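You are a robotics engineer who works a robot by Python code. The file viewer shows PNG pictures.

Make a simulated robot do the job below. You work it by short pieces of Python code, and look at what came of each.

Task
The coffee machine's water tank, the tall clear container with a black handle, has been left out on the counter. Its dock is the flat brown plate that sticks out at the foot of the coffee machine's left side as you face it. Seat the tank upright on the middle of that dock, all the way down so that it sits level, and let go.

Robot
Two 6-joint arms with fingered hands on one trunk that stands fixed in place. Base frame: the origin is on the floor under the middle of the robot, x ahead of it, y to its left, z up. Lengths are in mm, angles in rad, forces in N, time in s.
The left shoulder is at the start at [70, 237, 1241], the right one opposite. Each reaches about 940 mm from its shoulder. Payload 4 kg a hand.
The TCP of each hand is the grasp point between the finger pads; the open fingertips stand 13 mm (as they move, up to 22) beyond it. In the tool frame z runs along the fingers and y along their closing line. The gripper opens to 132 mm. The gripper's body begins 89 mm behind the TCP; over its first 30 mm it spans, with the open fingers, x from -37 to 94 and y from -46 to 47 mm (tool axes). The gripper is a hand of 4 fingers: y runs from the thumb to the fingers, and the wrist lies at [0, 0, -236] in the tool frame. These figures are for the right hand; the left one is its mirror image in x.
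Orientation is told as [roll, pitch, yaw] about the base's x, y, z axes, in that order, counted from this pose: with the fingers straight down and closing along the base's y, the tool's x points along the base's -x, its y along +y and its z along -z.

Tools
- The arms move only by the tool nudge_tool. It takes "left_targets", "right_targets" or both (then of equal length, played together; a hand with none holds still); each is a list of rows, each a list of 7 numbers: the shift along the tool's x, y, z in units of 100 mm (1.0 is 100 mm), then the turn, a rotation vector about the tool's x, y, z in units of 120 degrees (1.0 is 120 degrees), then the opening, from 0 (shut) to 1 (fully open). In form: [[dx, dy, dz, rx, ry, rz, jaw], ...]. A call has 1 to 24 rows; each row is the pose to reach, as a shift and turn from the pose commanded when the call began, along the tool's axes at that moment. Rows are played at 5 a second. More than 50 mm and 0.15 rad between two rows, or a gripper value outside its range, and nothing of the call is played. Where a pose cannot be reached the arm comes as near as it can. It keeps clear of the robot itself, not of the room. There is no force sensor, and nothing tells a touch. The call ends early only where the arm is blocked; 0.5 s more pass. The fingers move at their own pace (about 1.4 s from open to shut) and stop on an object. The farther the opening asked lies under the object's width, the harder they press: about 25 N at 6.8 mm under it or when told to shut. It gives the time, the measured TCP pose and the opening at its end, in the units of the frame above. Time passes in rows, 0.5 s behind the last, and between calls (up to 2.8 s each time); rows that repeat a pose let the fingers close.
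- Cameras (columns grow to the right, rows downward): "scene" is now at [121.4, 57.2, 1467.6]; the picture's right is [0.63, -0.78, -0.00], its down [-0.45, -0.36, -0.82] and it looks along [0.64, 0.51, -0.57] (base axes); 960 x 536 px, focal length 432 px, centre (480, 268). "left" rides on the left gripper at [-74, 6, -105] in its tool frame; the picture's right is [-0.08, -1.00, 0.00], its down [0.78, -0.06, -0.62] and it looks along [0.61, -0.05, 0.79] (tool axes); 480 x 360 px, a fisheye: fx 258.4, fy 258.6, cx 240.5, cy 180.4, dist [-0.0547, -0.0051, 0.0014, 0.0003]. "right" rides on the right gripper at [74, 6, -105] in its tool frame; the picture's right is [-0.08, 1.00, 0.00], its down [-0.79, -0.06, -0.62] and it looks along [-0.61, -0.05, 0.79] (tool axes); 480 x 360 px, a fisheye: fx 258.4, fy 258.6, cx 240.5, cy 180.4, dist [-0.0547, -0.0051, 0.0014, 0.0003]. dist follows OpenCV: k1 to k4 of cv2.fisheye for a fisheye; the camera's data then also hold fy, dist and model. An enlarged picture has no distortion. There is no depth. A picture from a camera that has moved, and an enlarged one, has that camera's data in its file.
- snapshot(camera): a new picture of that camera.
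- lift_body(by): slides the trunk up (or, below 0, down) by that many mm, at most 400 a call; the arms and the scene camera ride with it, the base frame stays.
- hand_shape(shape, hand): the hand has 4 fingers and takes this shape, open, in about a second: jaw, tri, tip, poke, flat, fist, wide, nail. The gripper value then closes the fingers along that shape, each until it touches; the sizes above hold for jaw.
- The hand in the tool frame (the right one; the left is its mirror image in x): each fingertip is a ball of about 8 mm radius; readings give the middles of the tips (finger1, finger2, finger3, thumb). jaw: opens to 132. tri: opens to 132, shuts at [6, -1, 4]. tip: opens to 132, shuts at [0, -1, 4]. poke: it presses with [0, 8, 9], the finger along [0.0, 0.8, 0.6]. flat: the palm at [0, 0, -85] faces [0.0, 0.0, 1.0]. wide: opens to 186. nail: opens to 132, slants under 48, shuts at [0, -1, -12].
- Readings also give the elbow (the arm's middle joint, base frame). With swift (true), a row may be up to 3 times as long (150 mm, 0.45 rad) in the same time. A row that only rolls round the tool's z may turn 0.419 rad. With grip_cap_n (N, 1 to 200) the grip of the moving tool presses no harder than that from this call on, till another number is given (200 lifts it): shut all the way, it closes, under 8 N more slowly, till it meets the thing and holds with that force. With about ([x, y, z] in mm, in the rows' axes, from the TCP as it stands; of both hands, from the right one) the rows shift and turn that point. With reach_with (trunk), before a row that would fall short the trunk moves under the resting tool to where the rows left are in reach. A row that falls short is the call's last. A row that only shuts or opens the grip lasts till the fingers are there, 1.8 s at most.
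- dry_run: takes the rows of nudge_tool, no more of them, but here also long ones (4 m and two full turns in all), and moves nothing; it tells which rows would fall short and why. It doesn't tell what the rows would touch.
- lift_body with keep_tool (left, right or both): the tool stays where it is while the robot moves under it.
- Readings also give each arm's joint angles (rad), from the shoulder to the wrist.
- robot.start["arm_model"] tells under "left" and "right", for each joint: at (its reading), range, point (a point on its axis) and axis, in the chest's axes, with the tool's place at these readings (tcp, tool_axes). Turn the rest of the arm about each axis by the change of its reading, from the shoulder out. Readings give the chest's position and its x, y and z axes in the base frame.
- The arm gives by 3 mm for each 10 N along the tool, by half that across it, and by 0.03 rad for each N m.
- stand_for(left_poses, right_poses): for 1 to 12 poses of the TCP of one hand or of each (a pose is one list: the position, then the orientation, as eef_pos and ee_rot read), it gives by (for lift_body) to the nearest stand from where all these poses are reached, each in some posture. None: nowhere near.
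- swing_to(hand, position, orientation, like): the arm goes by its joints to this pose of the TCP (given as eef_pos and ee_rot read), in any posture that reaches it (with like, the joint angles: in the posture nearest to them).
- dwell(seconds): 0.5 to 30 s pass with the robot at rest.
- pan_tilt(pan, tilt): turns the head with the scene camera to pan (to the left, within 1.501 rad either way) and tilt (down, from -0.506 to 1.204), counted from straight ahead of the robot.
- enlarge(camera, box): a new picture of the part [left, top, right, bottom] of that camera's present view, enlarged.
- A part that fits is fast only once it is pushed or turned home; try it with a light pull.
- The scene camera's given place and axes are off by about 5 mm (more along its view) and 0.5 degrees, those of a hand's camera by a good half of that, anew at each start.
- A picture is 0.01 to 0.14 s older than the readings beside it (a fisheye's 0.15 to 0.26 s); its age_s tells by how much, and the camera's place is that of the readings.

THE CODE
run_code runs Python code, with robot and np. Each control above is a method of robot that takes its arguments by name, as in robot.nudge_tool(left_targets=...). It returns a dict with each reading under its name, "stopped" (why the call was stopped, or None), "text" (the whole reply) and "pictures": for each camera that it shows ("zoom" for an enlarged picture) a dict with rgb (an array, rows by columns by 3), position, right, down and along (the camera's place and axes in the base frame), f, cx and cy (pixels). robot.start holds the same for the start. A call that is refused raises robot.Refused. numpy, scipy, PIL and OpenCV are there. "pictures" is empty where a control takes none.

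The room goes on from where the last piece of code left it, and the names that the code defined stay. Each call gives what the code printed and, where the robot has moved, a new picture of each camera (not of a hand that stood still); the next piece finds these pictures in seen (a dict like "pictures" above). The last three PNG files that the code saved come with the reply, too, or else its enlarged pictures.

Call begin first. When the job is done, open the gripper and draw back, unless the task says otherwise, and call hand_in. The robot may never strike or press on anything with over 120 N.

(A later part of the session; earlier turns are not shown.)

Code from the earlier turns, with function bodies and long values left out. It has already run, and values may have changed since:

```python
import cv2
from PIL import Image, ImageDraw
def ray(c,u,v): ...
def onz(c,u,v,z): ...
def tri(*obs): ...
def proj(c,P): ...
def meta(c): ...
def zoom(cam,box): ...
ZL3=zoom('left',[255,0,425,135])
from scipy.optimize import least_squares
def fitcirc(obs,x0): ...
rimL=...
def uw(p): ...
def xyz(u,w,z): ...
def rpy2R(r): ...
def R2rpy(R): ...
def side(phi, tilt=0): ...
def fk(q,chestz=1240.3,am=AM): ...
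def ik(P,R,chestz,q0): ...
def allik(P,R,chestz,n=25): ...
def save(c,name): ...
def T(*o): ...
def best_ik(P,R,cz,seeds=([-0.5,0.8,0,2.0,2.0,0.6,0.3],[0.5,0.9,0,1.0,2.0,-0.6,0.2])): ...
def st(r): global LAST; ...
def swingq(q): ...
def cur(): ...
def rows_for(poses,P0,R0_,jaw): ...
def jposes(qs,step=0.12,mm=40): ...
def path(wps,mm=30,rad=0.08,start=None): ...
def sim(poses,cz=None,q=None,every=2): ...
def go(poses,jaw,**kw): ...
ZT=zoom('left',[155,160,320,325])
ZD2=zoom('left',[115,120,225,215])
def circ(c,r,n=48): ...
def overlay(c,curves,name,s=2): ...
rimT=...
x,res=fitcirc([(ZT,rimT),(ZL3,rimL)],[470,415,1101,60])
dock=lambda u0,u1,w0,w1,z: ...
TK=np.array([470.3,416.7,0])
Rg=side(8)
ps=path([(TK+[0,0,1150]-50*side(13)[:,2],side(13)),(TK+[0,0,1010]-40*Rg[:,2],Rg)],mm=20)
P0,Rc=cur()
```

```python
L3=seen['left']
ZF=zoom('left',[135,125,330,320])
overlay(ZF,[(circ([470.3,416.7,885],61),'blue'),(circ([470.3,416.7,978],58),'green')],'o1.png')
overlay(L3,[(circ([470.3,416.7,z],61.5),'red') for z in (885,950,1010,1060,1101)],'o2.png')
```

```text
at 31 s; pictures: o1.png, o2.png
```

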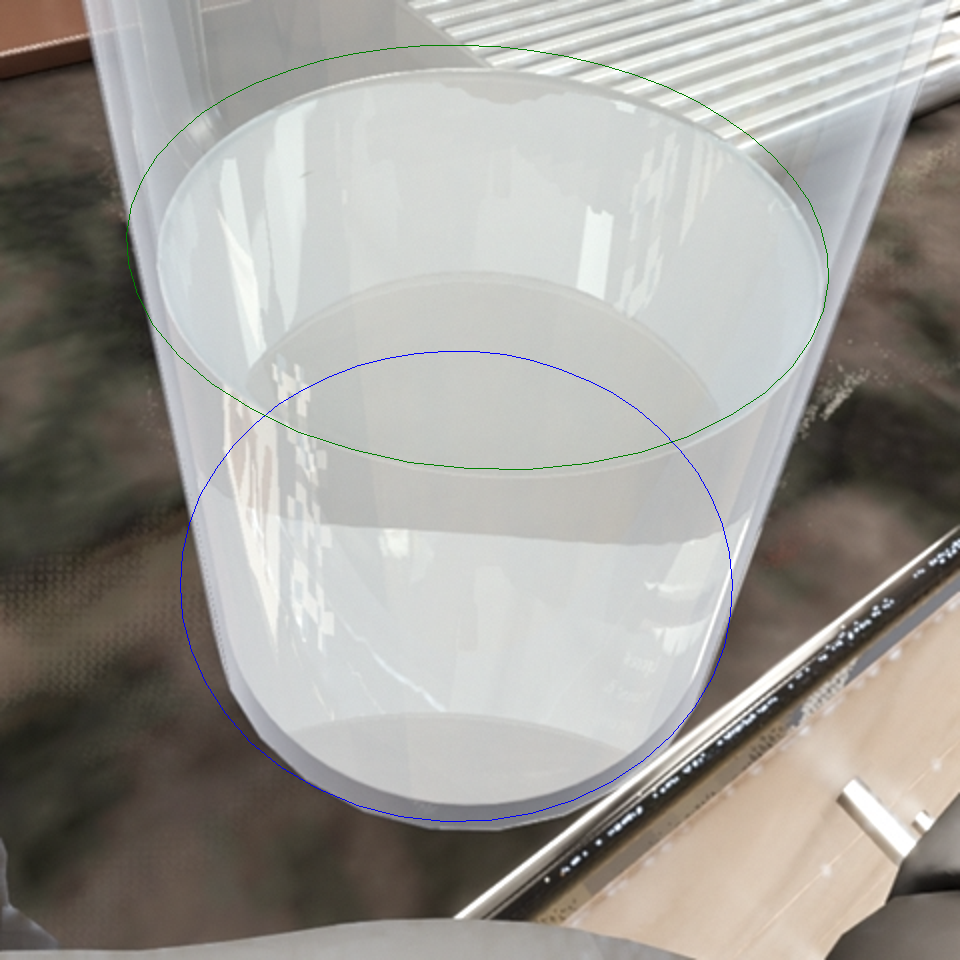

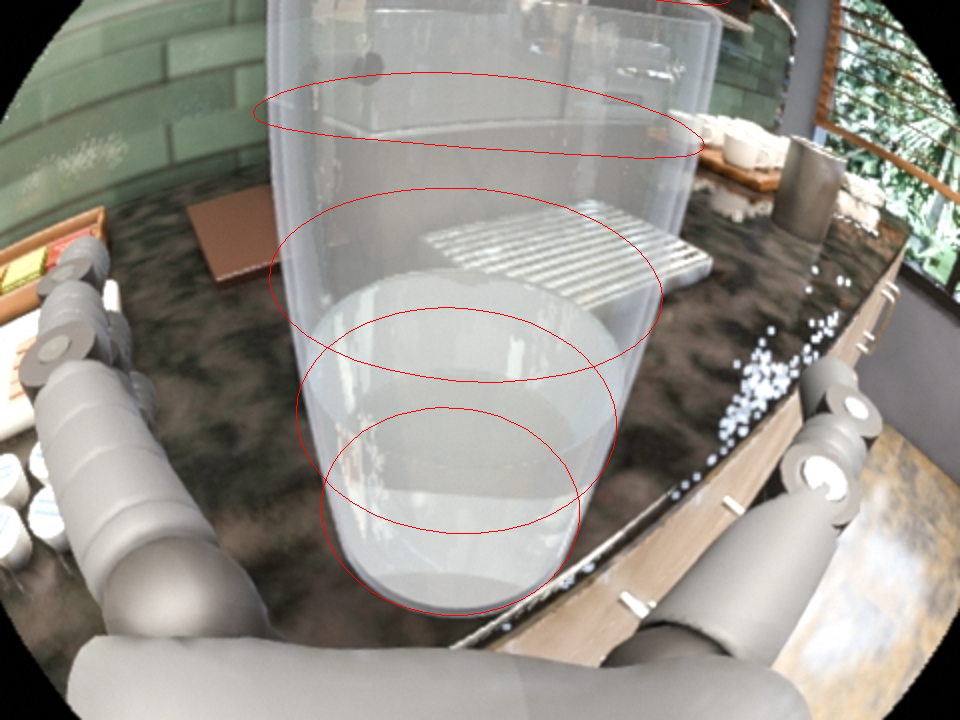

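```python
def fitsil(obs,x0):
    def f(x):
        out=[]
        for c,pts in obs:
            for u,v in pts:
                o,d=ray(c,u,v);n=np.array([-d[1],d[0]]);n/=np.linalg.norm(n)
                out.append(abs((x[:2]-o[:2])@n)-x[2])
        return out
    s=least_squares(f,x0);return s.x,np.round(s.fun,1)
h=lambda L:[(u/2,v/2) for u,v in L]
silF=h([(85,0),(135,250),(185,500),(226,675),(955,0),(870,225),(780,475),(722,645)])
silT=h([(152,340),(185,570),(228,850),(790,425),(720,610),(632,820)])
x,res=fitsil([(ZF,silF),(ZT,silT),(ZL3,[(42,300),(70,360)])],[470,416,60]);print(x,res)
x2,res=fitsil([(ZF,silF),(L3,h([(267,30),(275,200),(721,30),(690,200)]))],[470,416,60]);print(x2,res)
for z in (880,885,890): print(z,[np.hypot(*(onz(ZF,*p,z)[:2]-x[:2])).round(1) for p in h([(260,735),(360,812),(480,830),(600,800),(690,720)])])
```

```text
[480.51  416.927  62.73 ] [-0.8 -1.1 -1.5 -3.2  1.3  0.7  0.5  1.   4.   3.3  1.   0.2 -0.3 -3.2
 -5.5  3.5]
[326.4 398.3  -0. ] [0. 0. 0. 0. 0. 0. 0. 0. 0. 0. 0. 0.]
880 [np.float64(66.4), np.float64(70.1), np.float64(70.5), np.float64(69.8), np.float64(66.9)]
885 [np.float64(68.0), np.float64(72.1), np.float64(72.6), np.float64(71.6), np.float64(68.0)]
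890 [np.float64(69.6), np.float64(74.1), np.float64(74.7), np.float64(73.5), np.float64(69.2)]
at 31 s; pictures: none, as the robot has not moved
```

```python
def bear(c,pts):
    out=[]
    for u,v in pts:
        o,d=ray(c,u,v);out.append(np.degrees(np.arctan2(d[1],d[0])))
    return np.array(out)
for nm,c,l,rr in [('ZF',ZF,silF[:4],silF[4:]),('ZT',ZT,silT[:3],silT[3:]),('L3',L3,h([(267,30),(275,200),(297,350),(325,500)]),h([(721,30),(690,200),(630,380),(590,490)]))]:
    a,b=bear(c,l),bear(c,rr);o=c['position'];d=np.hypot(*(TK[:2]-o[:2]));be=np.degrees(np.arctan2(TK[1]-o[1],TK[0]-o[0]))
    print(nm,a,b,'mid',(a+b)/2,'exp',be,'R',d*np.sin(np.radians(a-b)/2))
print(meta(ZF),meta(L3))
P,R=cur();print(R.T@(L3['position']-P))
```

```text
ZF [30.389 30.287 30.137 29.452] [-17.477 -17.237 -17.158 -17.34 ] mid [6.456 6.525 6.489 6.056] exp 7.286674668555863 R [58.851 58.454 58.189 57.606]
ZT [32.841 32.58  31.784] [-10.321 -10.152  -9.13 ] mid [11.26  11.214 11.327] exp 11.167994417110314 R [61.15  60.568 58.105]
L3 [30.77  30.513 30.134 30.679] [-17.301 -17.57  -16.664 -16.613] mid [6.734 6.472 6.735 7.033] exp 7.286674668555863 R [59.088 59.102 57.613 58.186]
{'position': array([ 326.4,  398.3, 1081.5]), 'right': array([ 0.138, -0.987,  0.08 ]), 'down': array([-0.604, -0.148, -0.783]), 'along': array([ 0.785,  0.06 , -0.617]), 'f': 521.2, 'cx': 262.4, 'cy': 127.2, 'age_s': 0.21} {'position': array([ 326.4,  398.3, 1081.5]), 'right': array([ 0.138, -0.987,  0.08 ]), 'down': array([-0.604, -0.148, -0.783]), 'along': array([ 0.785,  0.06 , -0.617]), 'f': 258.4, 'cx': 240.5, 'cy': 180.4, 'fy': 258.6, 'dist': array([-0.055, -0.005,  0.001,  0.   ]), 'model': 'fisheye', 'age_s': 0.21}
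[ -73.103    4.758 -103.312]
at 31 s; pictures: none, as the robot has not moved
```

```python
TK=np.array([470.5,415.5,0])
ps=path([(TK+[0,0,1008]+1*Rg[:,2],Rg)],mm=10)
r=go(ps,1.0)
r=robot.nudge_tool(left_targets=[[0,0,0,0,0,0,0.73]]);st(r);print(r['left_fingertips'])
P,R=cur();print('tank in tool',R.T@(TK+[0,0,P[2]]-P))
Zs=zoom('scene',[390,315,560,480])
```

```text
t 32.0 stopped None pos [ 471.3  416.2 1008.1] uw [  39.   627.6 1008.1] rot [2.705, -1.568, -2.565] gap 185.2 q [-0.545, 0.466, 0.0, 1.756, 0.981, 0.443, 1.058] chest 1451.5
t 33.9 stopped None pos [ 470.9  415.8 1010. ] uw [  39.  627. 1010.] rot [2.57, -1.568, -2.432] gap 134.8 q [-0.546, 0.464, 0.0, 1.756, 0.981, 0.443, 1.056] chest 1451.6
[[-23.3, 74.7, 3.8], [0.7, 74.6, 3.7], [22.9, 75.1, 3.8], [-0.8, -80.1, 1.7]]
tank in tool [-0.001 -0.242 -0.437]
at 34 s; pictures: scene, left, 049_zoom.png
```

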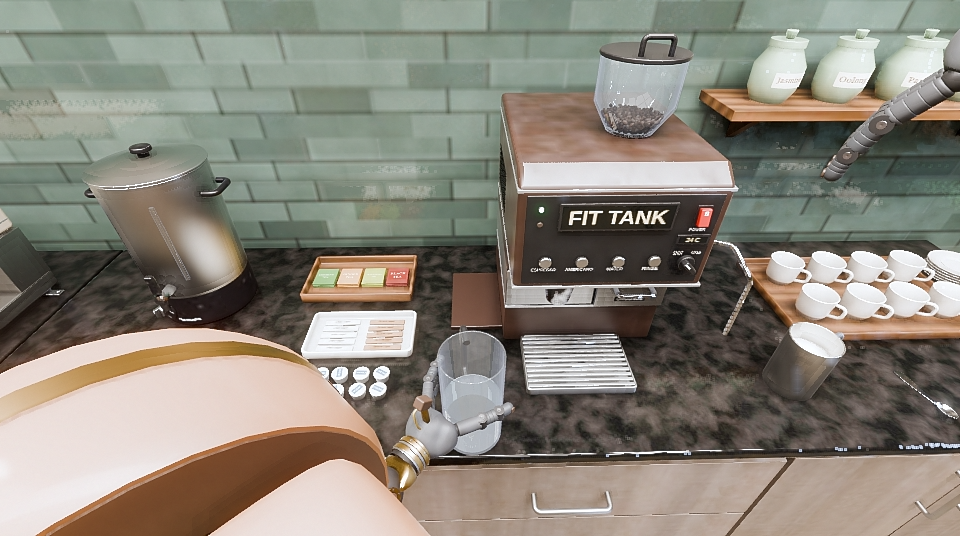

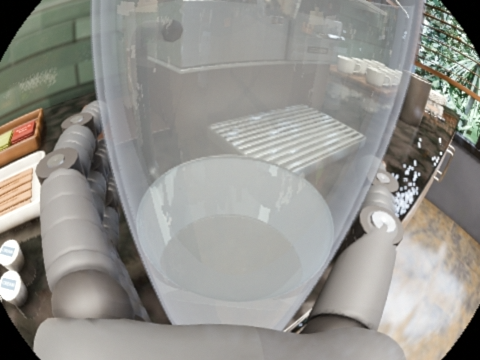

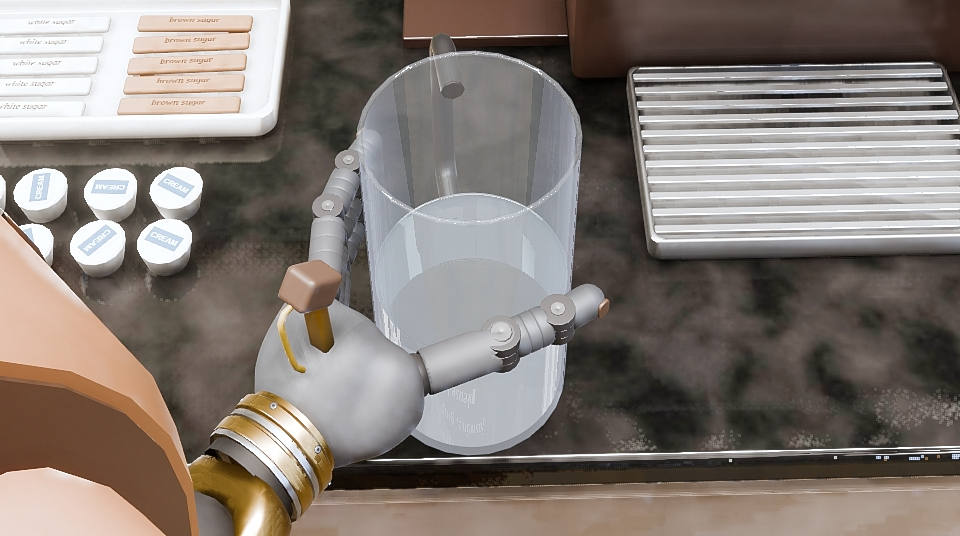

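```python
r=robot.nudge_tool(left_targets=[[0,0,0,0,0,0,0.0]],grip_cap_n=8);st(r);print(r['left_fingertips'])
Zs2=zoom('scene',[390,315,560,480])
L4=robot.snapshot(camera='left')['pictures']['left']
```

```text
t 36.0 stopped None pos [ 471.2  415.7 1009.3] uw [  39.2  627.1 1009.3] rot [2.763, -1.568, -2.622] gap 116.3 q [-0.545, 0.464, 0.0, 1.754, 0.984, 0.443, 1.054] chest 1451.6
[[-23.5, 58.5, 6.4], [0.5, 57.2, 4.8], [23.7, 58.2, 5.2], [0.4, -76.4, 3.0]]
at 36 s; pictures: scene, left, 052_zoom.png
```

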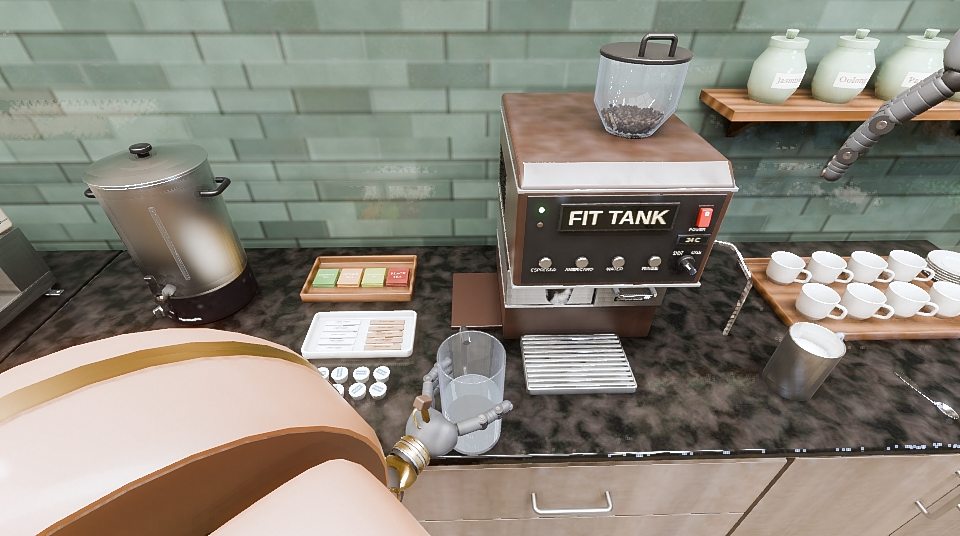

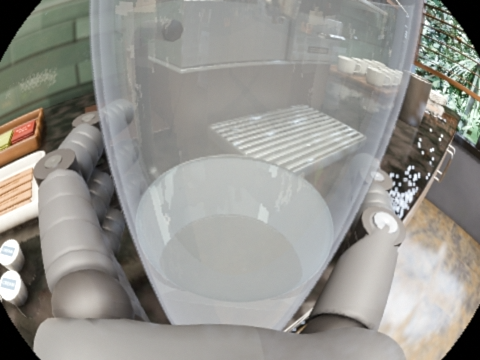

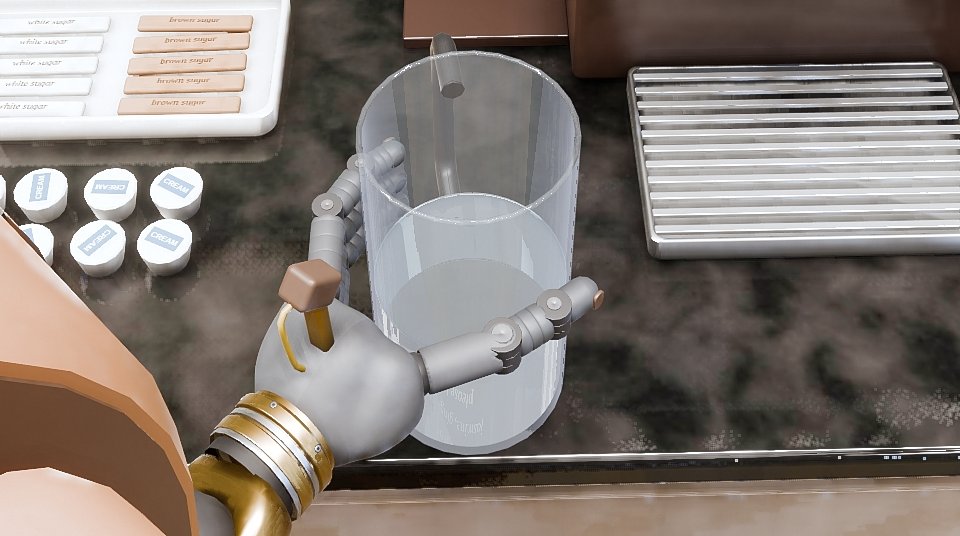

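```python
ZH=zoom('left',[20,60,460,340])
P,R=cur()
def tool2base(p): P,R=cur();return P+R@np.array(p,float)
tips=[tool2base(t) for t in r['left_fingertips']]
def ball(c,r=8,n=24):
    return np.vstack([circ(c,r,n)])
overlay(L4,[(ball(t),'red') for t in tips]+[(circ([470.5,415.5,z],59),'blue') for z in (1009,1060)],'o1.png',3)
overlay(Zs2,[(ball(t),'red') for t in tips]+[(circ([470.5,415.5,z],59),'blue') for z in (1009,1101,885)],'o2.png',1)
a=bear(L4,[(91,10),(105,130),(135,250),(170,322)]);b=bear(L4,[(422,10),(385,140),(340,240),(283,325)]);print(a,b,(a+b)/2,59/np.sin(np.radians(a-b)/2))
```

```text
[40.29  39.477 40.521 39.056] [-30.416 -29.067 -28.946 -27.142] [4.937 5.205 5.788 5.957] [101.967 104.773 103.553 108.041]
at 36 s; pictures: o1.png, o2.png
```

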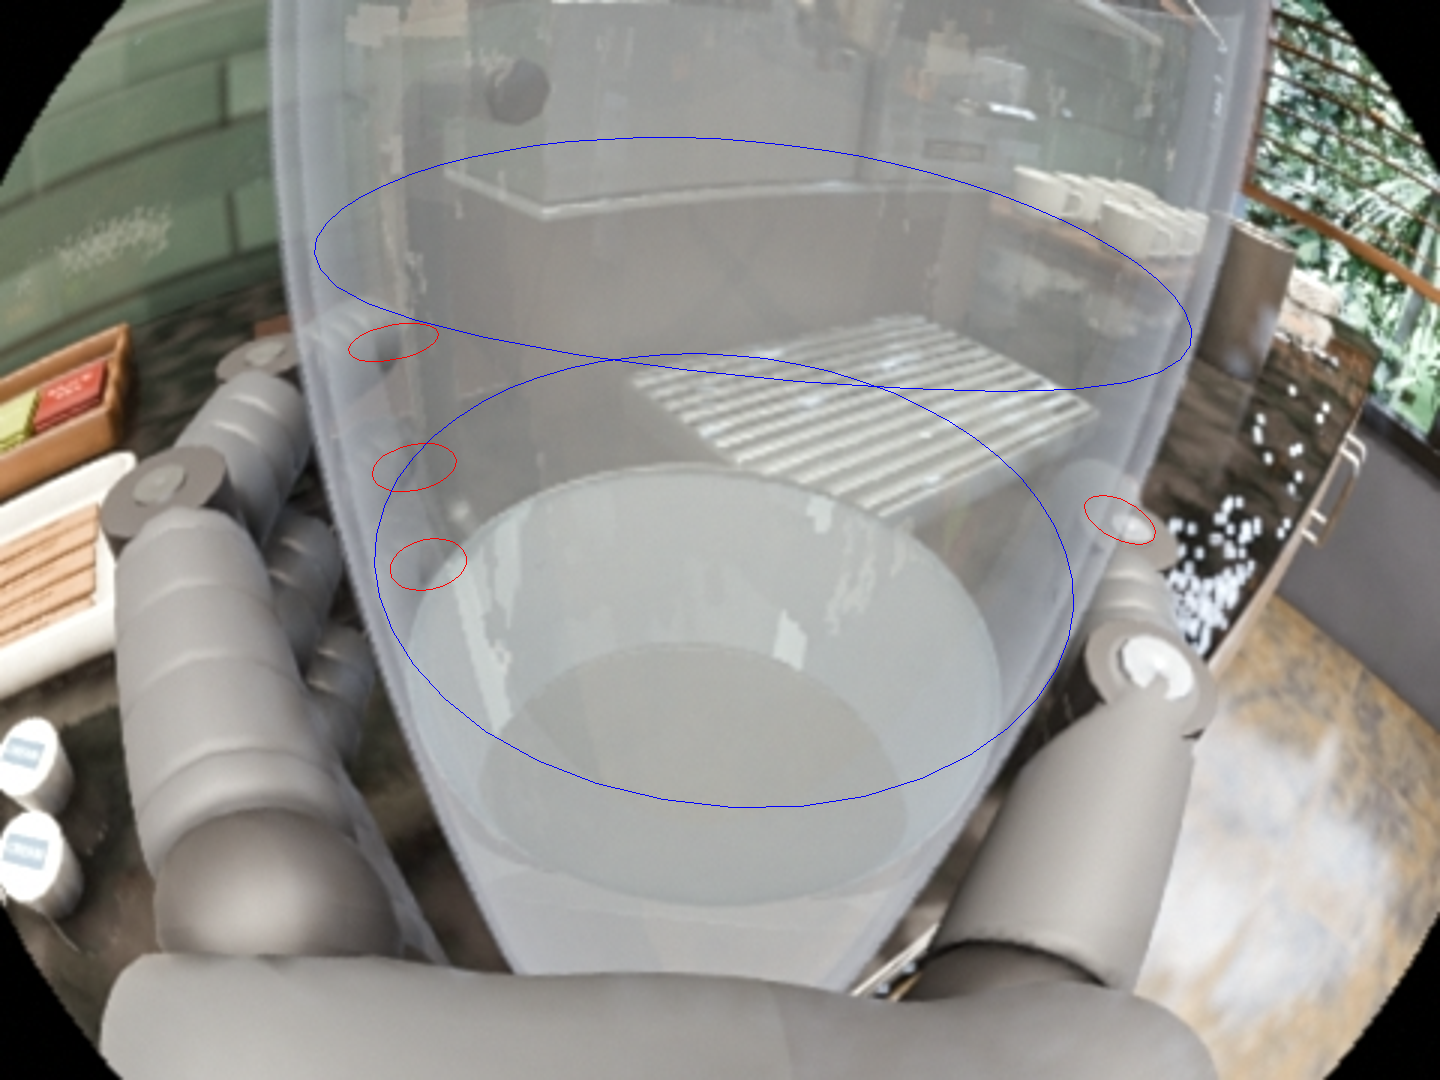

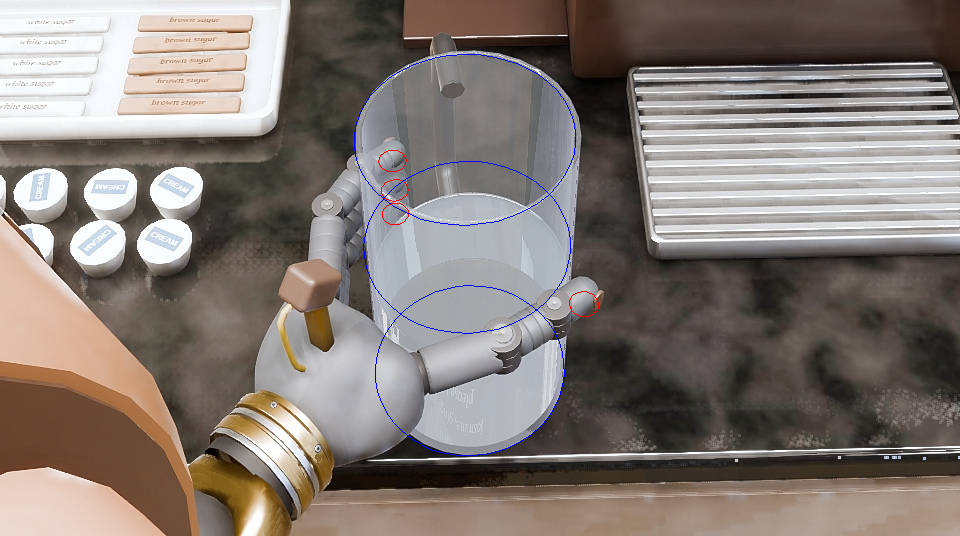

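```python
r=robot.nudge_tool(left_targets=[[0,0,0,0,0,0,0.0]]*4,grip_cap_n=200);st(r);print(r['left_fingertips'])
Lg=robot.snapshot(camera='left')['pictures']['left'];Pg,Rgr=cur()
Zs3=zoom('scene',[390,315,560,480])
r=robot.nudge_tool(left_targets=[[-0.04*k,0,0,0,0,0,0.0] for k in range(1,6)]);st(r);print(r['left_fingertips'])
r=robot.dwell(seconds=1.0);st(r);print(r['left_fingertips'])
Zs4=zoom('scene',[390,315,560,480])
```

```text
t 36.9 stopped None pos [ 471.3  415.6 1009.3] uw [  39.4  627.1 1009.3] rot [2.672, -1.568, -2.528] gap 111.7 q [-0.545, 0.464, 0.0, 1.756, 0.986, 0.443, 1.052] chest 1451.6
[[-23.5, 58.5, 6.4], [0.5, 57.2, 4.8], [23.7, 58.2, 5.2], [0.2, -70.8, 4.6]]
t 38.4 stopped None pos [ 472.8  416.7 1029.7] uw [  39.7  629.  1029.7] rot [2.285, -1.567, -2.142] gap 110.2 q [-0.572, 0.506, 0.0, 1.829, 1.133, 0.436, 0.93] chest 1451.2
[[-22.8, 57.5, 6.0], [0.5, 57.2, 4.8], [23.7, 58.2, 5.2], [0.2, -70.8, 4.6]]
t 39.4 stopped None pos [ 473.1  416.7 1029.6] uw [  39.9  629.2 1029.6] rot [2.666, -1.567, -2.526] gap 109.5 q [-0.572, 0.504, 0.0, 1.827, 1.129, 0.436, 0.932] chest 1451.2
[[-22.8, 57.5, 6.0], [0.5, 57.2, 4.8], [23.7, 58.2, 5.2], [0.2, -70.8, 4.6]]
at 39 s; pictures: scene, left, 058_zoom.png, 061_zoom.png
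```

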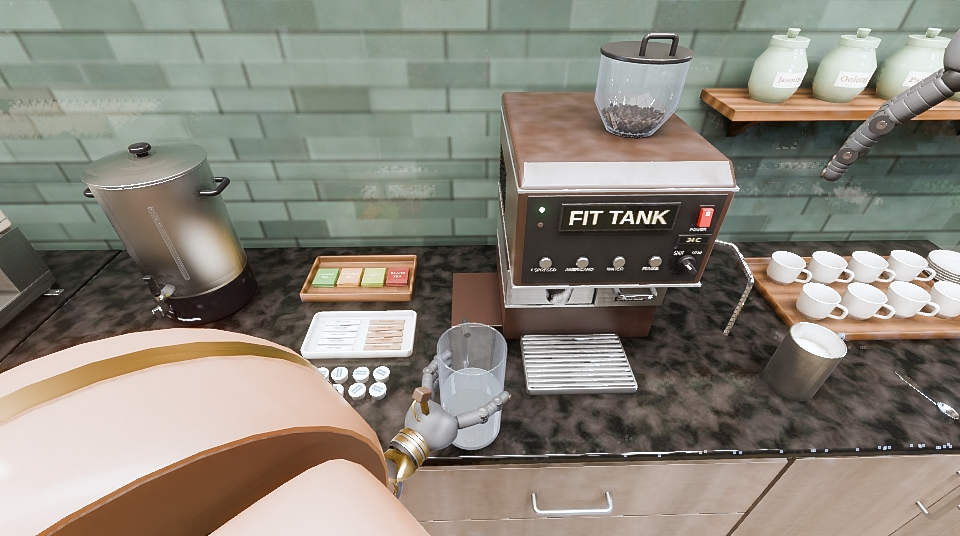

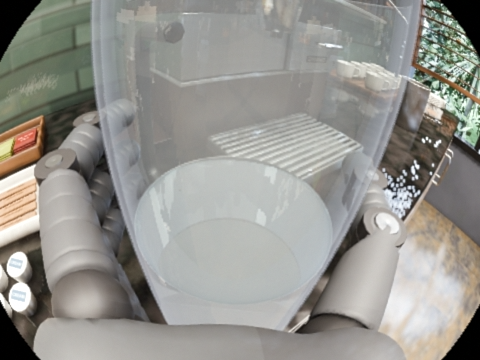

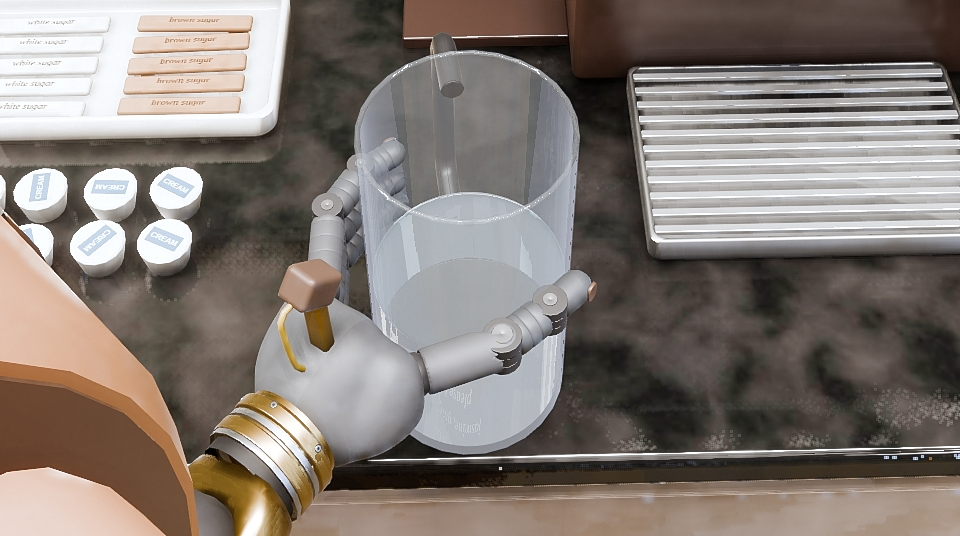

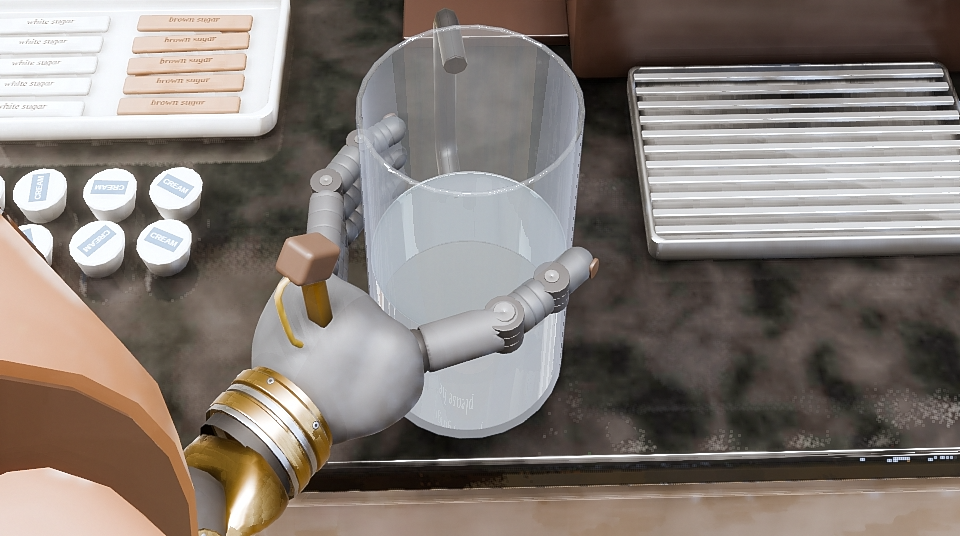

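```python
La=robot.snapshot(camera='left')['pictures']['left']
r=robot.dwell(seconds=2.0);st(r)
Lb=robot.snapshot(camera='left')['pictures']['left']
def root(c):
    g=c['rgb'].astype(float).mean(2)[10:55,150:200];g=cv2.GaussianBlur(g,(0,0),1.5)
    m=g<(g.min()+np.median(g))/2;ys,xs=np.nonzero(m);return xs.mean()+150,ys.mean()+10,m.sum()
for c in (L4,Lg,La,Lb): print(root(c))
Image.fromarray(np.hstack([L4['rgb'],Lb['rgb']])).resize((1920,720)).save('cmp.png')
# carry plan
P,R=cur()
ps=path([(np.array([473,417,1060.]),side(8))],mm=15)
q=sim(ps,1451)
print('--- lower trunk, keep tool')
for cz in (1420,1390,1360,1330): q=sim([ps[-1]],cz,q)
print('--- forward')
psB=path([(xyz(0,700,1060),side(22)),(xyz(-10,850,1060),side(25)),(xyz(-10,920,1060),side(20))],start=ps[-1])
qB=sim(psB,1340,q,3)
print('--- lower trunk')
for cz in (1300,1260,1230): qB=sim([psB[-1]],cz,qB)
psC=path([(xyz(-10,930,1060),side(-10)),(xyz(20,1011,1060),side(-10)),(xyz(50,1011,1035),side(-10)),(xyz(50,1011,1022),side(-10))],start=psB[-1])
qC=sim(psC,1230,qB,1)
```

```text
t 41.4 stopped None pos [ 473.1  416.7 1029.6] uw [  39.9  629.2 1029.6] rot [2.575, -1.568, -2.436] gap 111.7 q [-0.572, 0.504, 0.0, 1.827, 1.129, 0.436, 0.932] chest 1451.2
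(np.float64(170.50903614457832), np.float64(32.09036144578313), np.int64(332))
(np.float64(169.8544474393531), np.float64(31.33153638814016), np.int64(371))
(np.float64(172.24262295081968), np.float64(33.777049180327865), np.int64(305))
(np.float64(175.46712802768167), np.float64(33.463667820069205), np.int64(289))
0 [  40.  629. 1040.] [-0.58  0.53  0.    1.86  1.21  0.44  0.87] err 0.0 wrist [-102.  441. 1039.] elbow [-348.  243. 1175.]
2 [  40.  629. 1060.] [-0.61  0.58  0.    1.93  1.37  0.45  0.75] err 0.0 wrist [-103.  441. 1060.] elbow [-360.  253. 1187.]
--- lower trunk, keep tool
0 [  40.  629. 1060.] [-0.65  0.67  0.    2.02  1.58  0.5   0.59] err 0.0 wrist [-103.  441. 1060.] elbow [-378.  272. 1177.]
0 [  40.  629. 1060.] [-0.69  0.78  0.    2.11  1.75  0.58  0.49] err 0.0 wrist [-103.  441. 1060.] elbow [-393.  298. 1173.]
0 [  40.  629. 1060.] [-0.73  0.93  0.    2.2   1.89  0.7   0.45] err 0.0 wrist [-103.  441. 1060.] elbow [-406.  334. 1179.]
0 [  40.  629. 1060.] [-0.8   1.15  0.    2.27  2.    0.89  0.49] err 0.0 wrist [-103.  441. 1060.] elbow [-409.  389. 1206.]
--- forward
0 [  30.  647. 1060.] [-0.75  1.06  0.    2.23  2.01  0.85  0.44] err 0.0 wrist [-101.  450. 1060.] elbow [-407.  371. 1192.]
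3 [   0.  700. 1060.] [-0.65  1.04  0.    2.15  2.15  0.93  0.36] err 0.0 wrist [ -92.  482. 1060.] elbow [-397.  376. 1177.]
6 [  -5.  775. 1060.] [-0.48  1.04  0.    1.97  2.22  0.8   0.36] err 0.0 wrist [ -92.  555. 1060.] elbow [-377.  396. 1165.]
9 [ -10.  850. 1060.] [-0.27  0.96  0.    1.74  2.26  0.6   0.3 ] err 0.0 wrist [ -91.  628. 1060.] elbow [-343.  408. 1135.]
12 [ -10.  920. 1060.] [-0.06  0.92  0.    1.46  2.06  0.29  0.45] err 0.0 wrist [-110.  706. 1060.] elbow [-306.  431. 1121.]
--- lower trunk
0 [ -10.  920. 1060.] [-0.09  1.02  0.    1.55  2.3   0.34  0.31] err 0.0 wrist [-110.  706. 1060.] elbow [-324.  443. 1111.]
0 [ -10.  920. 1060.] [-0.12  1.14  0.    1.62  2.46  0.41  0.27] err 0.0 wrist [-110.  706. 1060.] elbow [-340.  456. 1109.]
0 [ -10.  920. 1060.] [-0.16  1.25  0.    1.66  2.54  0.45  0.3 ] err 0.0 wrist [-110.  706. 1060.] elbow [-350.  466. 1114.]
0 [ -10.  921. 1060.] [-0.2   1.3   0.    1.63  2.37  0.37  0.52] err 0.0 wrist [-126.  715. 1060.] elbow [-354.  469. 1131.]
1 [ -10.  923. 1060.] [-0.22  1.33  0.    1.58  2.11  0.3   0.82] err 0.0 wrist [-141.  726. 1060.] elbow [-356.  472. 1141.]
2 [ -10.  924. 1060.] [-0.22  1.34  0.    1.53  1.69  0.24  1.24] err 0.0 wrist [-155.  738. 1060.] elbow [-356.  473. 1144.]
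3 [ -10.  926. 1060.] [-0.19  1.32  0.    1.46  1.09  0.22  1.82] err 0.0 wrist [-168.  750. 1060.] elbow [-354.  473. 1139.]
4 [ -10.  927. 1060.] [-0.13  1.29  0.    1.4   0.47  0.26  2.4 ] err 0.0 wrist [-181.  764. 1060.] elbow [-349.  473. 1128.]
5 [ -10.  929. 1060.] [-0.06  1.25  0.    1.32  0.06  0.37  2.76] err 0.0 wrist [-193.  779. 1060.] elbow [-341.  475. 1115.]
6 [ -10.  930. 1060.] [ 0.03  1.2   0.    1.23 -0.19  0.5   2.95] err 0.0 wrist [-203.  794. 1060.] elbow [-329.  478. 1102.]
7 [   0.  957. 1060.] [ 0.21  1.08  0.    1.1  -0.41  0.57  3.  ] err 12.6 wrist [-193.  813. 1047.] elbow [-295.  486. 1070.]
8 [  10.  984. 1060.] [ 0.48  0.95  0.    0.84 -0.64  0.75  3.  ] err 19.6 wrist [-185.  848. 1036.] elbow [-236.  510. 1058.]
9 [  20. 1011. 1060.] [ 0.89  0.86  0.    0.39 -0.98  0.99  3.  ] err 12.4 wrist [-179.  889. 1050.] elbow [-167.  551. 1107.]
10 [  35. 1011. 1048.] [ 0.85  0.83  0.    0.44 -0.96  0.94  3.  ] err 9.7 wrist [-162.  885. 1039.] elbow [-163.  547. 1095.]
11 [  50. 1011. 1035.] [ 0.83  0.81  0.    0.46 -0.96  0.9   3.  ] err 6.7 wrist [-146.  882. 1028.] elbow [-157.  544. 1086.]
12 [  50. 1011. 1022.] [ 0.8   0.8   0.    0.48 -0.95  0.88  3.  ] err 3.0 wrist [-144.  878. 1019.] elbow [-159.  541. 1079.]
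at 41 s; pictures: scene, left, cmp.png
```

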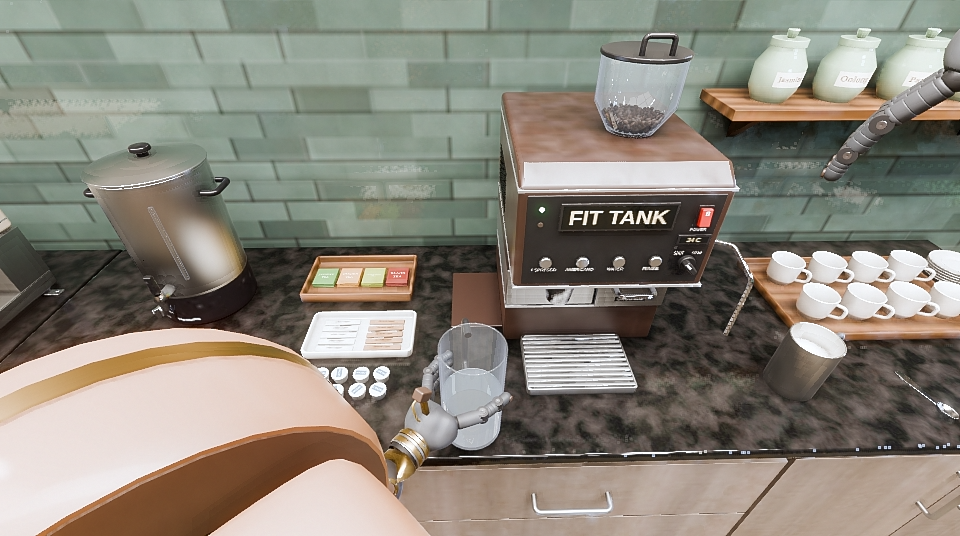

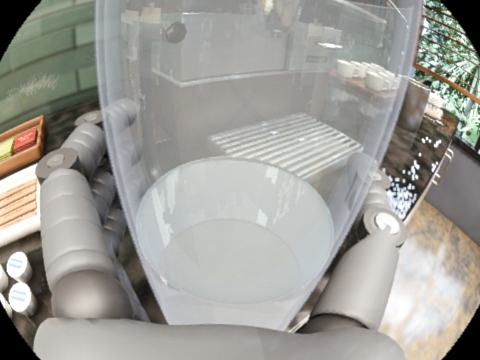

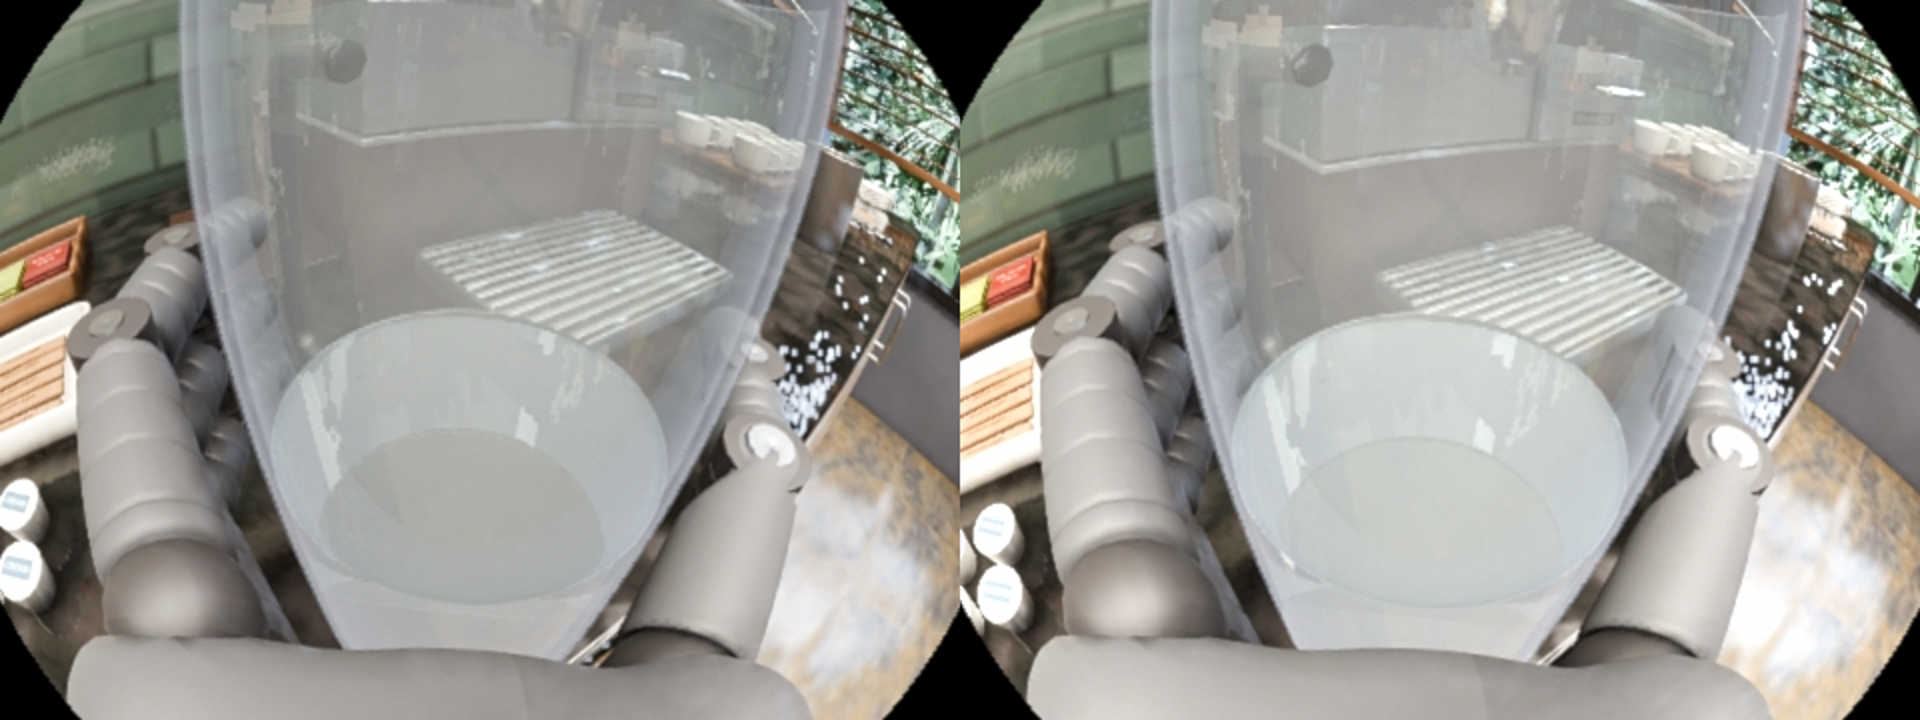

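```python
print(root(robot.snapshot(camera='left')['pictures']['left']))
for k in range(3):
    r=robot.dwell(seconds=1.0);c=robot.snapshot(camera='left')['pictures']['left'];print(r['time_s'],root(c),r['left_finger_gap'],r['left_fingertips'])
Zs5=zoom('scene',[390,315,560,480])
```

```text
(np.float64(175.51041666666666), np.float64(33.5), np.int64(288))
42.4 (np.float64(175.45172413793102), np.float64(33.45517241379311), np.int64(290)) 111.7 [[-23.6, 57.0, 5.9], [-0.1, 56.7, 6.5], [22.9, 56.3, 6.3], [0.2, -72.2, 4.9]]
43.4 (np.float64(175.42013888888889), np.float64(33.4375), np.int64(288)) 111.7 [[-23.6, 57.0, 5.9], [-0.1, 56.7, 6.5], [22.9, 56.3, 6.3], [0.2, -72.2, 4.9]]
44.4 (np.float64(175.36148648648648), np.float64(33.523648648648646), np.int64(296)) 111.8 [[-23.6, 57.0, 5.9], [-0.1, 56.7, 6.5], [22.9, 56.3, 6.3], [0.2, -72.2, 4.9]]
at 44 s; pictures: scene, 074_zoom.png
```

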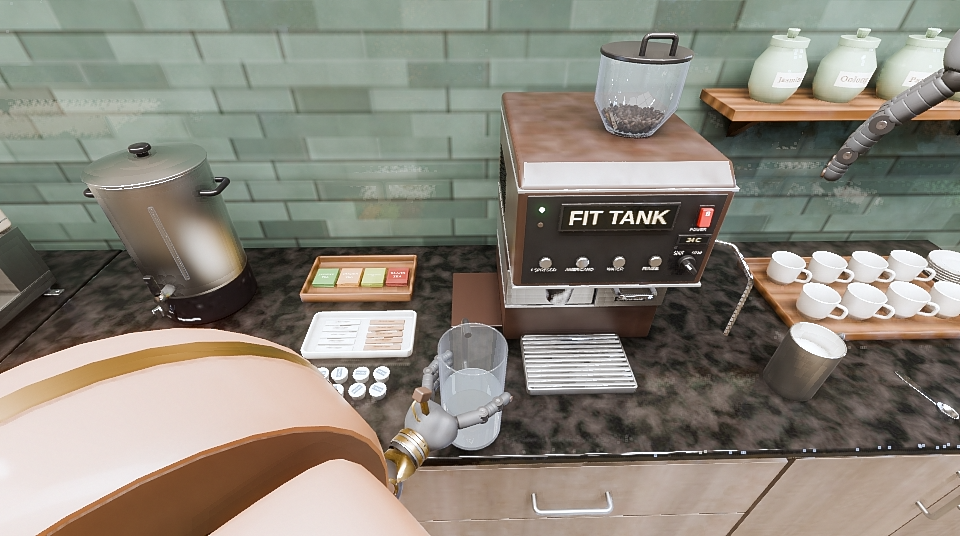

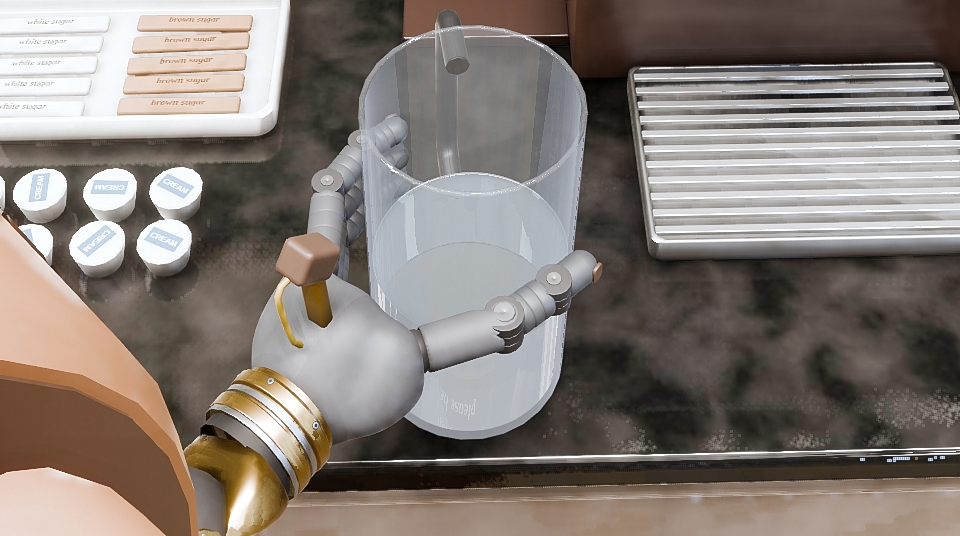

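```python
r=go(path([(np.array([473,417,1060.]),side(8))],mm=8),0.0)
r=go(path([(xyz(20,670,1060),side(15))],mm=10,rad=0.03),0.0)
r=robot.lift_body(by=-105,keep_tool='left');st(r)
print(root(robot.snapshot(camera='left')['pictures']['left']))
for cz in (1230,1260):
  for w in (920,940,960,980):
    for phi in (25,15,5,-5):
        q,e=ik(xyz(0,w,1060),side(phi),cz,[0.1,1.0,0,1.3,2.3,0.3 if phi>10 else -0.3,0.2])
        pts=fk(q,cz)[2];f=pts[5]-pts[4];f/=np.linalg.norm(f)
        print(cz,w,phi,q.round(2),round(e,1),'fore yaw %.1f pitch %.1f'%(np.degrees(np.arctan2(f[1],f[0])),np.degrees(np.arcsin(f[2]))))
```

```text
t 45.7 stopped None pos [ 473.6  416.5 1058.6] uw [  40.4  629.4 1058.6] rot [2.469, -1.568, -2.33] gap 111.8 q [-0.611, 0.579, 0.0, 1.929, 1.356, 0.456, 0.754] chest 1451.2
t 47.9 stopped None pos [ 487.8  458.7 1061.3] uw [  20.6  669.3 1061.3] rot [-0.296, -1.568, 0.562] gap 111.8 q [-0.557, 0.606, 0.0, 1.892, 1.573, 0.529, 0.592] chest 1451.2
t 50.0 stopped None pos [ 487.5  457.7 1062. ] uw [  21.1  668.4 1062. ] rot [-0.455, -1.568, 0.719] gap 111.8 q [-0.705, 1.037, 0.0, 2.194, 2.054, 0.86, 0.408] chest 1345.8
(np.float64(176.15261044176708), np.float64(33.70682730923695), np.int64(249))
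1230 920 25 [-0.05  1.12  0.    1.69  2.7   0.54 -0.01] 0.0 fore yaw -6.1 pitch 0.3
1230 920 15 [-0.15  1.25  0.    1.63  2.43  0.34  0.41] 0.0 fore yaw -3.0 pitch -7.6
1230 920 5 [-0.18  1.31  0.    1.52  1.52  0.2   1.38] 0.0 fore yaw 2.8 pitch -11.3
1230 920 -5 [ 0.03  1.2   0.    1.31  2.86 -0.36 -0.1 ] 14.7 fore yaw 13.8 pitch -3.9
1230 940 25 [ 0.04  1.06  0.    1.61  2.74  0.47 -0.13] 0.0 fore yaw -1.9 pitch 3.3
1230 940 15 [-0.03  1.16  0.    1.54  2.56  0.24  0.18] 0.0 fore yaw 1.6 pitch -2.4
1230 940 5 [ 0.02  1.18  0.    1.41  2.86 -0.07 -0.12] 9.9 fore yaw 8.4 pitch -2.3
1230 940 -5 [ 0.07  1.16  0.    1.27  2.86 -0.37 -0.14] 1.1 fore yaw 15.7 pitch -3.0
1230 960 25 [ 0.12  1.    0.    1.52  2.8   0.41 -0.25] 0.0 fore yaw 2.3 pitch 5.6
1230 960 15 [ 0.08  1.09  0.    1.45  2.79  0.16 -0.14] 0.0 fore yaw 6.0 pitch 1.2
1230 960 5 [ 0.09  1.12  0.    1.34  2.76 -0.12 -0.08] 0.0 fore yaw 12.1 pitch -0.6
1230 960 -5 [ 0.2   1.09  0.    1.17  2.62 -0.44  0.01] 0.0 fore yaw 20.4 pitch 0.2
1230 980 25 [ 0.21  0.96  0.    1.43  2.86  0.35 -0.37] 0.5 fore yaw 6.4 pitch 7.2
1230 980 15 [ 0.16  1.03  0.    1.36  2.86  0.09 -0.29] 6.1 fore yaw 10.3 pitch 2.9
1230 980 5 [ 0.21  1.05  0.    1.23  2.4  -0.21  0.19] 0.0 fore yaw 16.8 pitch 2.2
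1230 980 -5 [ 0.33  1.03  0.    1.05  2.45 -0.53  0.07] 0.0 fore yaw 25.4 pitch 2.1
1260 920 25 [-0.04  1.04  0.    1.64  2.6   0.5   0.  ] 0.0 fore yaw -3.6 pitch -0.1
1260 920 15 [-0.11  1.15  0.    1.58  2.34  0.29  0.39] 0.0 fore yaw -0.5 pitch -6.3
1260 920 5 [-0.13  1.2   0.    1.48  1.19  0.16  1.59] 0.0 fore yaw 5.2 pitch -9.3
1260 920 -5 [ 0.03  1.14  0.    1.28  2.86 -0.38 -0.17] 12.3 fore yaw 15.4 pitch -5.3
1260 940 25 [ 0.04  0.99  0.    1.56  2.64  0.43 -0.09] 0.0 fore yaw 0.4 pitch 2.0
1260 940 15 [-0.01  1.08  0.    1.5   2.41  0.2   0.25] 0.0 fore yaw 3.8 pitch -2.8
1260 940 5 [ 0.04  1.11  0.    1.37  2.86 -0.11 -0.19] 10.1 fore yaw 10.5 pitch -3.2
1260 940 -5 [ 0.08  1.1   0.    1.23  2.85 -0.4  -0.2 ] 0.0 fore yaw 17.6 pitch -4.4
1260 960 25 [ 0.12  0.95  0.    1.48  2.68  0.37 -0.18] 0.0 fore yaw 4.3 pitch 3.7
1260 960 15 [0.08 1.03 0.   1.41 2.56 0.12 0.03] 0.0 fore yaw 8.1 pitch -0.2
1260 960 5 [ 0.11  1.05  0.    1.29  2.83 -0.16 -0.22] 0.0 fore yaw 14.2 pitch -2.0
1260 960 -5 [ 0.21  1.04  0.    1.11  2.64 -0.48 -0.07] 0.0 fore yaw 22.4 pitch -1.9
1260 980 25 [ 0.2   0.91  0.    1.39  2.74  0.3  -0.29] 0.0 fore yaw 8.3 pitch 4.9
1260 980 15 [ 0.17  0.97  0.    1.31  2.86  0.05 -0.34] 1.9 fore yaw 12.3 pitch 1.4
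1260 980 5 [ 0.22  1.    0.    1.18  2.53 -0.24 -0.  ] 0.0 fore yaw 18.7 pitch -0.0
1260 980 -5 [ 0.34  0.98  0.    0.99  2.49 -0.56 -0.02] 0.0 fore yaw 27.4 pitch -0.6
at 50 s; pictures: scene, right, left
```

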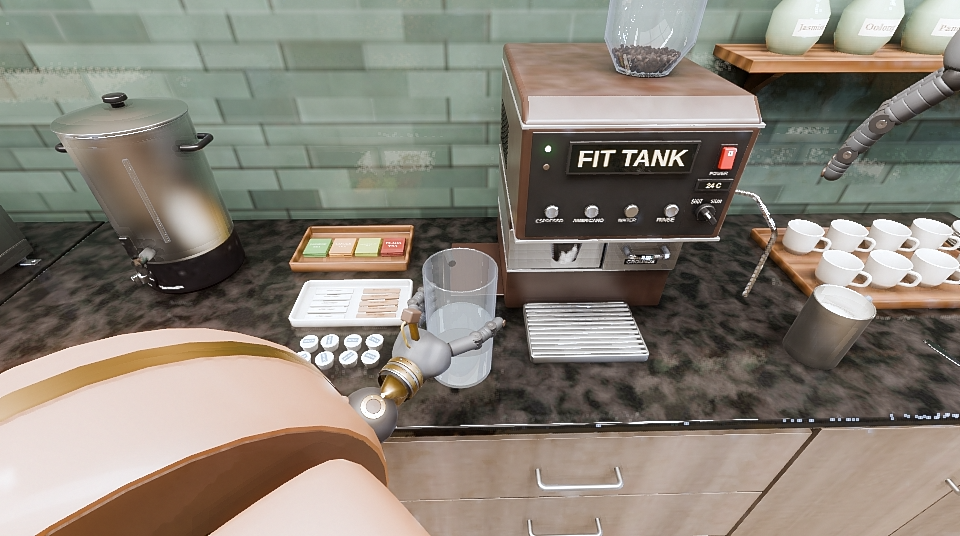

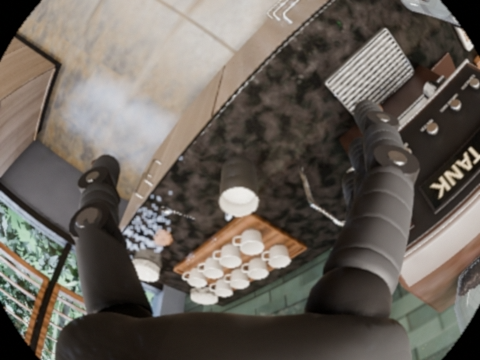

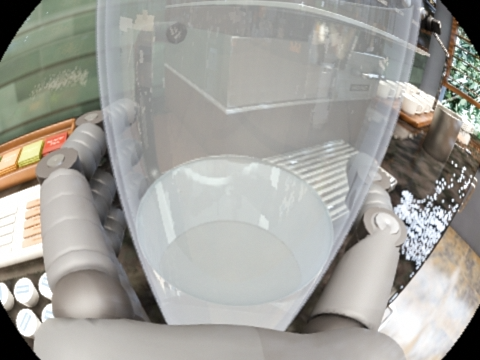

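```python
ps=path([(xyz(5,740,1061),side(22)),(xyz(0,850,1060),side(24)),(xyz(0,930,1060),side(19))],mm=14,rad=0.03)
print(len(ps));sim(ps,every=4)
r=go(ps,0.0)
print(root(robot.snapshot(camera='left')['pictures']['left']))
r=robot.lift_body(by=-86,keep_tool='left');st(r)
print(root(robot.snapshot(camera='left')['pictures']['left']))
```

```text
20
0 [  18.  680. 1062.] [-0.67  1.03  0.    2.17  2.08  0.85  0.39] err 0.0 wrist [ -95.  473. 1062.] elbow [-400.  370. 1183.]
4 [   8.  728. 1061.] [-0.56  1.01  0.    2.07  2.16  0.83  0.35] err 0.0 wrist [ -89.  512. 1061.] elbow [-386.  378. 1168.]
8 [   3.  781. 1061.] [-0.43  0.98  0.    1.93  2.21  0.73  0.32] err 0.0 wrist [ -86.  563. 1061.] elbow [-368.  389. 1152.]
12 [   1.  836. 1060.] [-0.28  0.93  0.    1.77  2.23  0.59  0.28] err 0.0 wrist [ -85.  616. 1060.] elbow [-342.  400. 1132.]
16 [   0.  890. 1060.] [-0.13  0.9   0.    1.57  2.17  0.39  0.33] err 0.0 wrist [ -94.  673. 1060.] elbow [-315.  418. 1122.]
19 [   0.  930. 1060.] [0.01 0.87 0.   1.39 1.96 0.22 0.49] err 0.0 wrist [-104.  718. 1060.] elbow [-289.  434. 1116.]
t 55.0 stopped None pos [ 658.5  657.4 1059.8] uw [   0.8  930.5 1059.8] rot [-0.105, -1.567, 0.442] gap 111.8 q [0.0, 0.876, 0.0, 1.412, 2.026, 0.236, 0.438] chest 1346.1
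(np.float64(174.66465256797582), np.float64(33.78549848942598), np.int64(331))
t 56.9 stopped None pos [ 659.   657.2 1060.1] uw [   1.3  930.7 1060.1] rot [1.911, -1.568, -1.583] gap 111.8 q [-0.049, 1.084, 0.0, 1.576, 2.515, 0.337, 0.145] chest 1260.4
(np.float64(174.8975155279503), np.float64(33.73913043478261), np.int64(322))
at 57 s; pictures: scene, right, left
```

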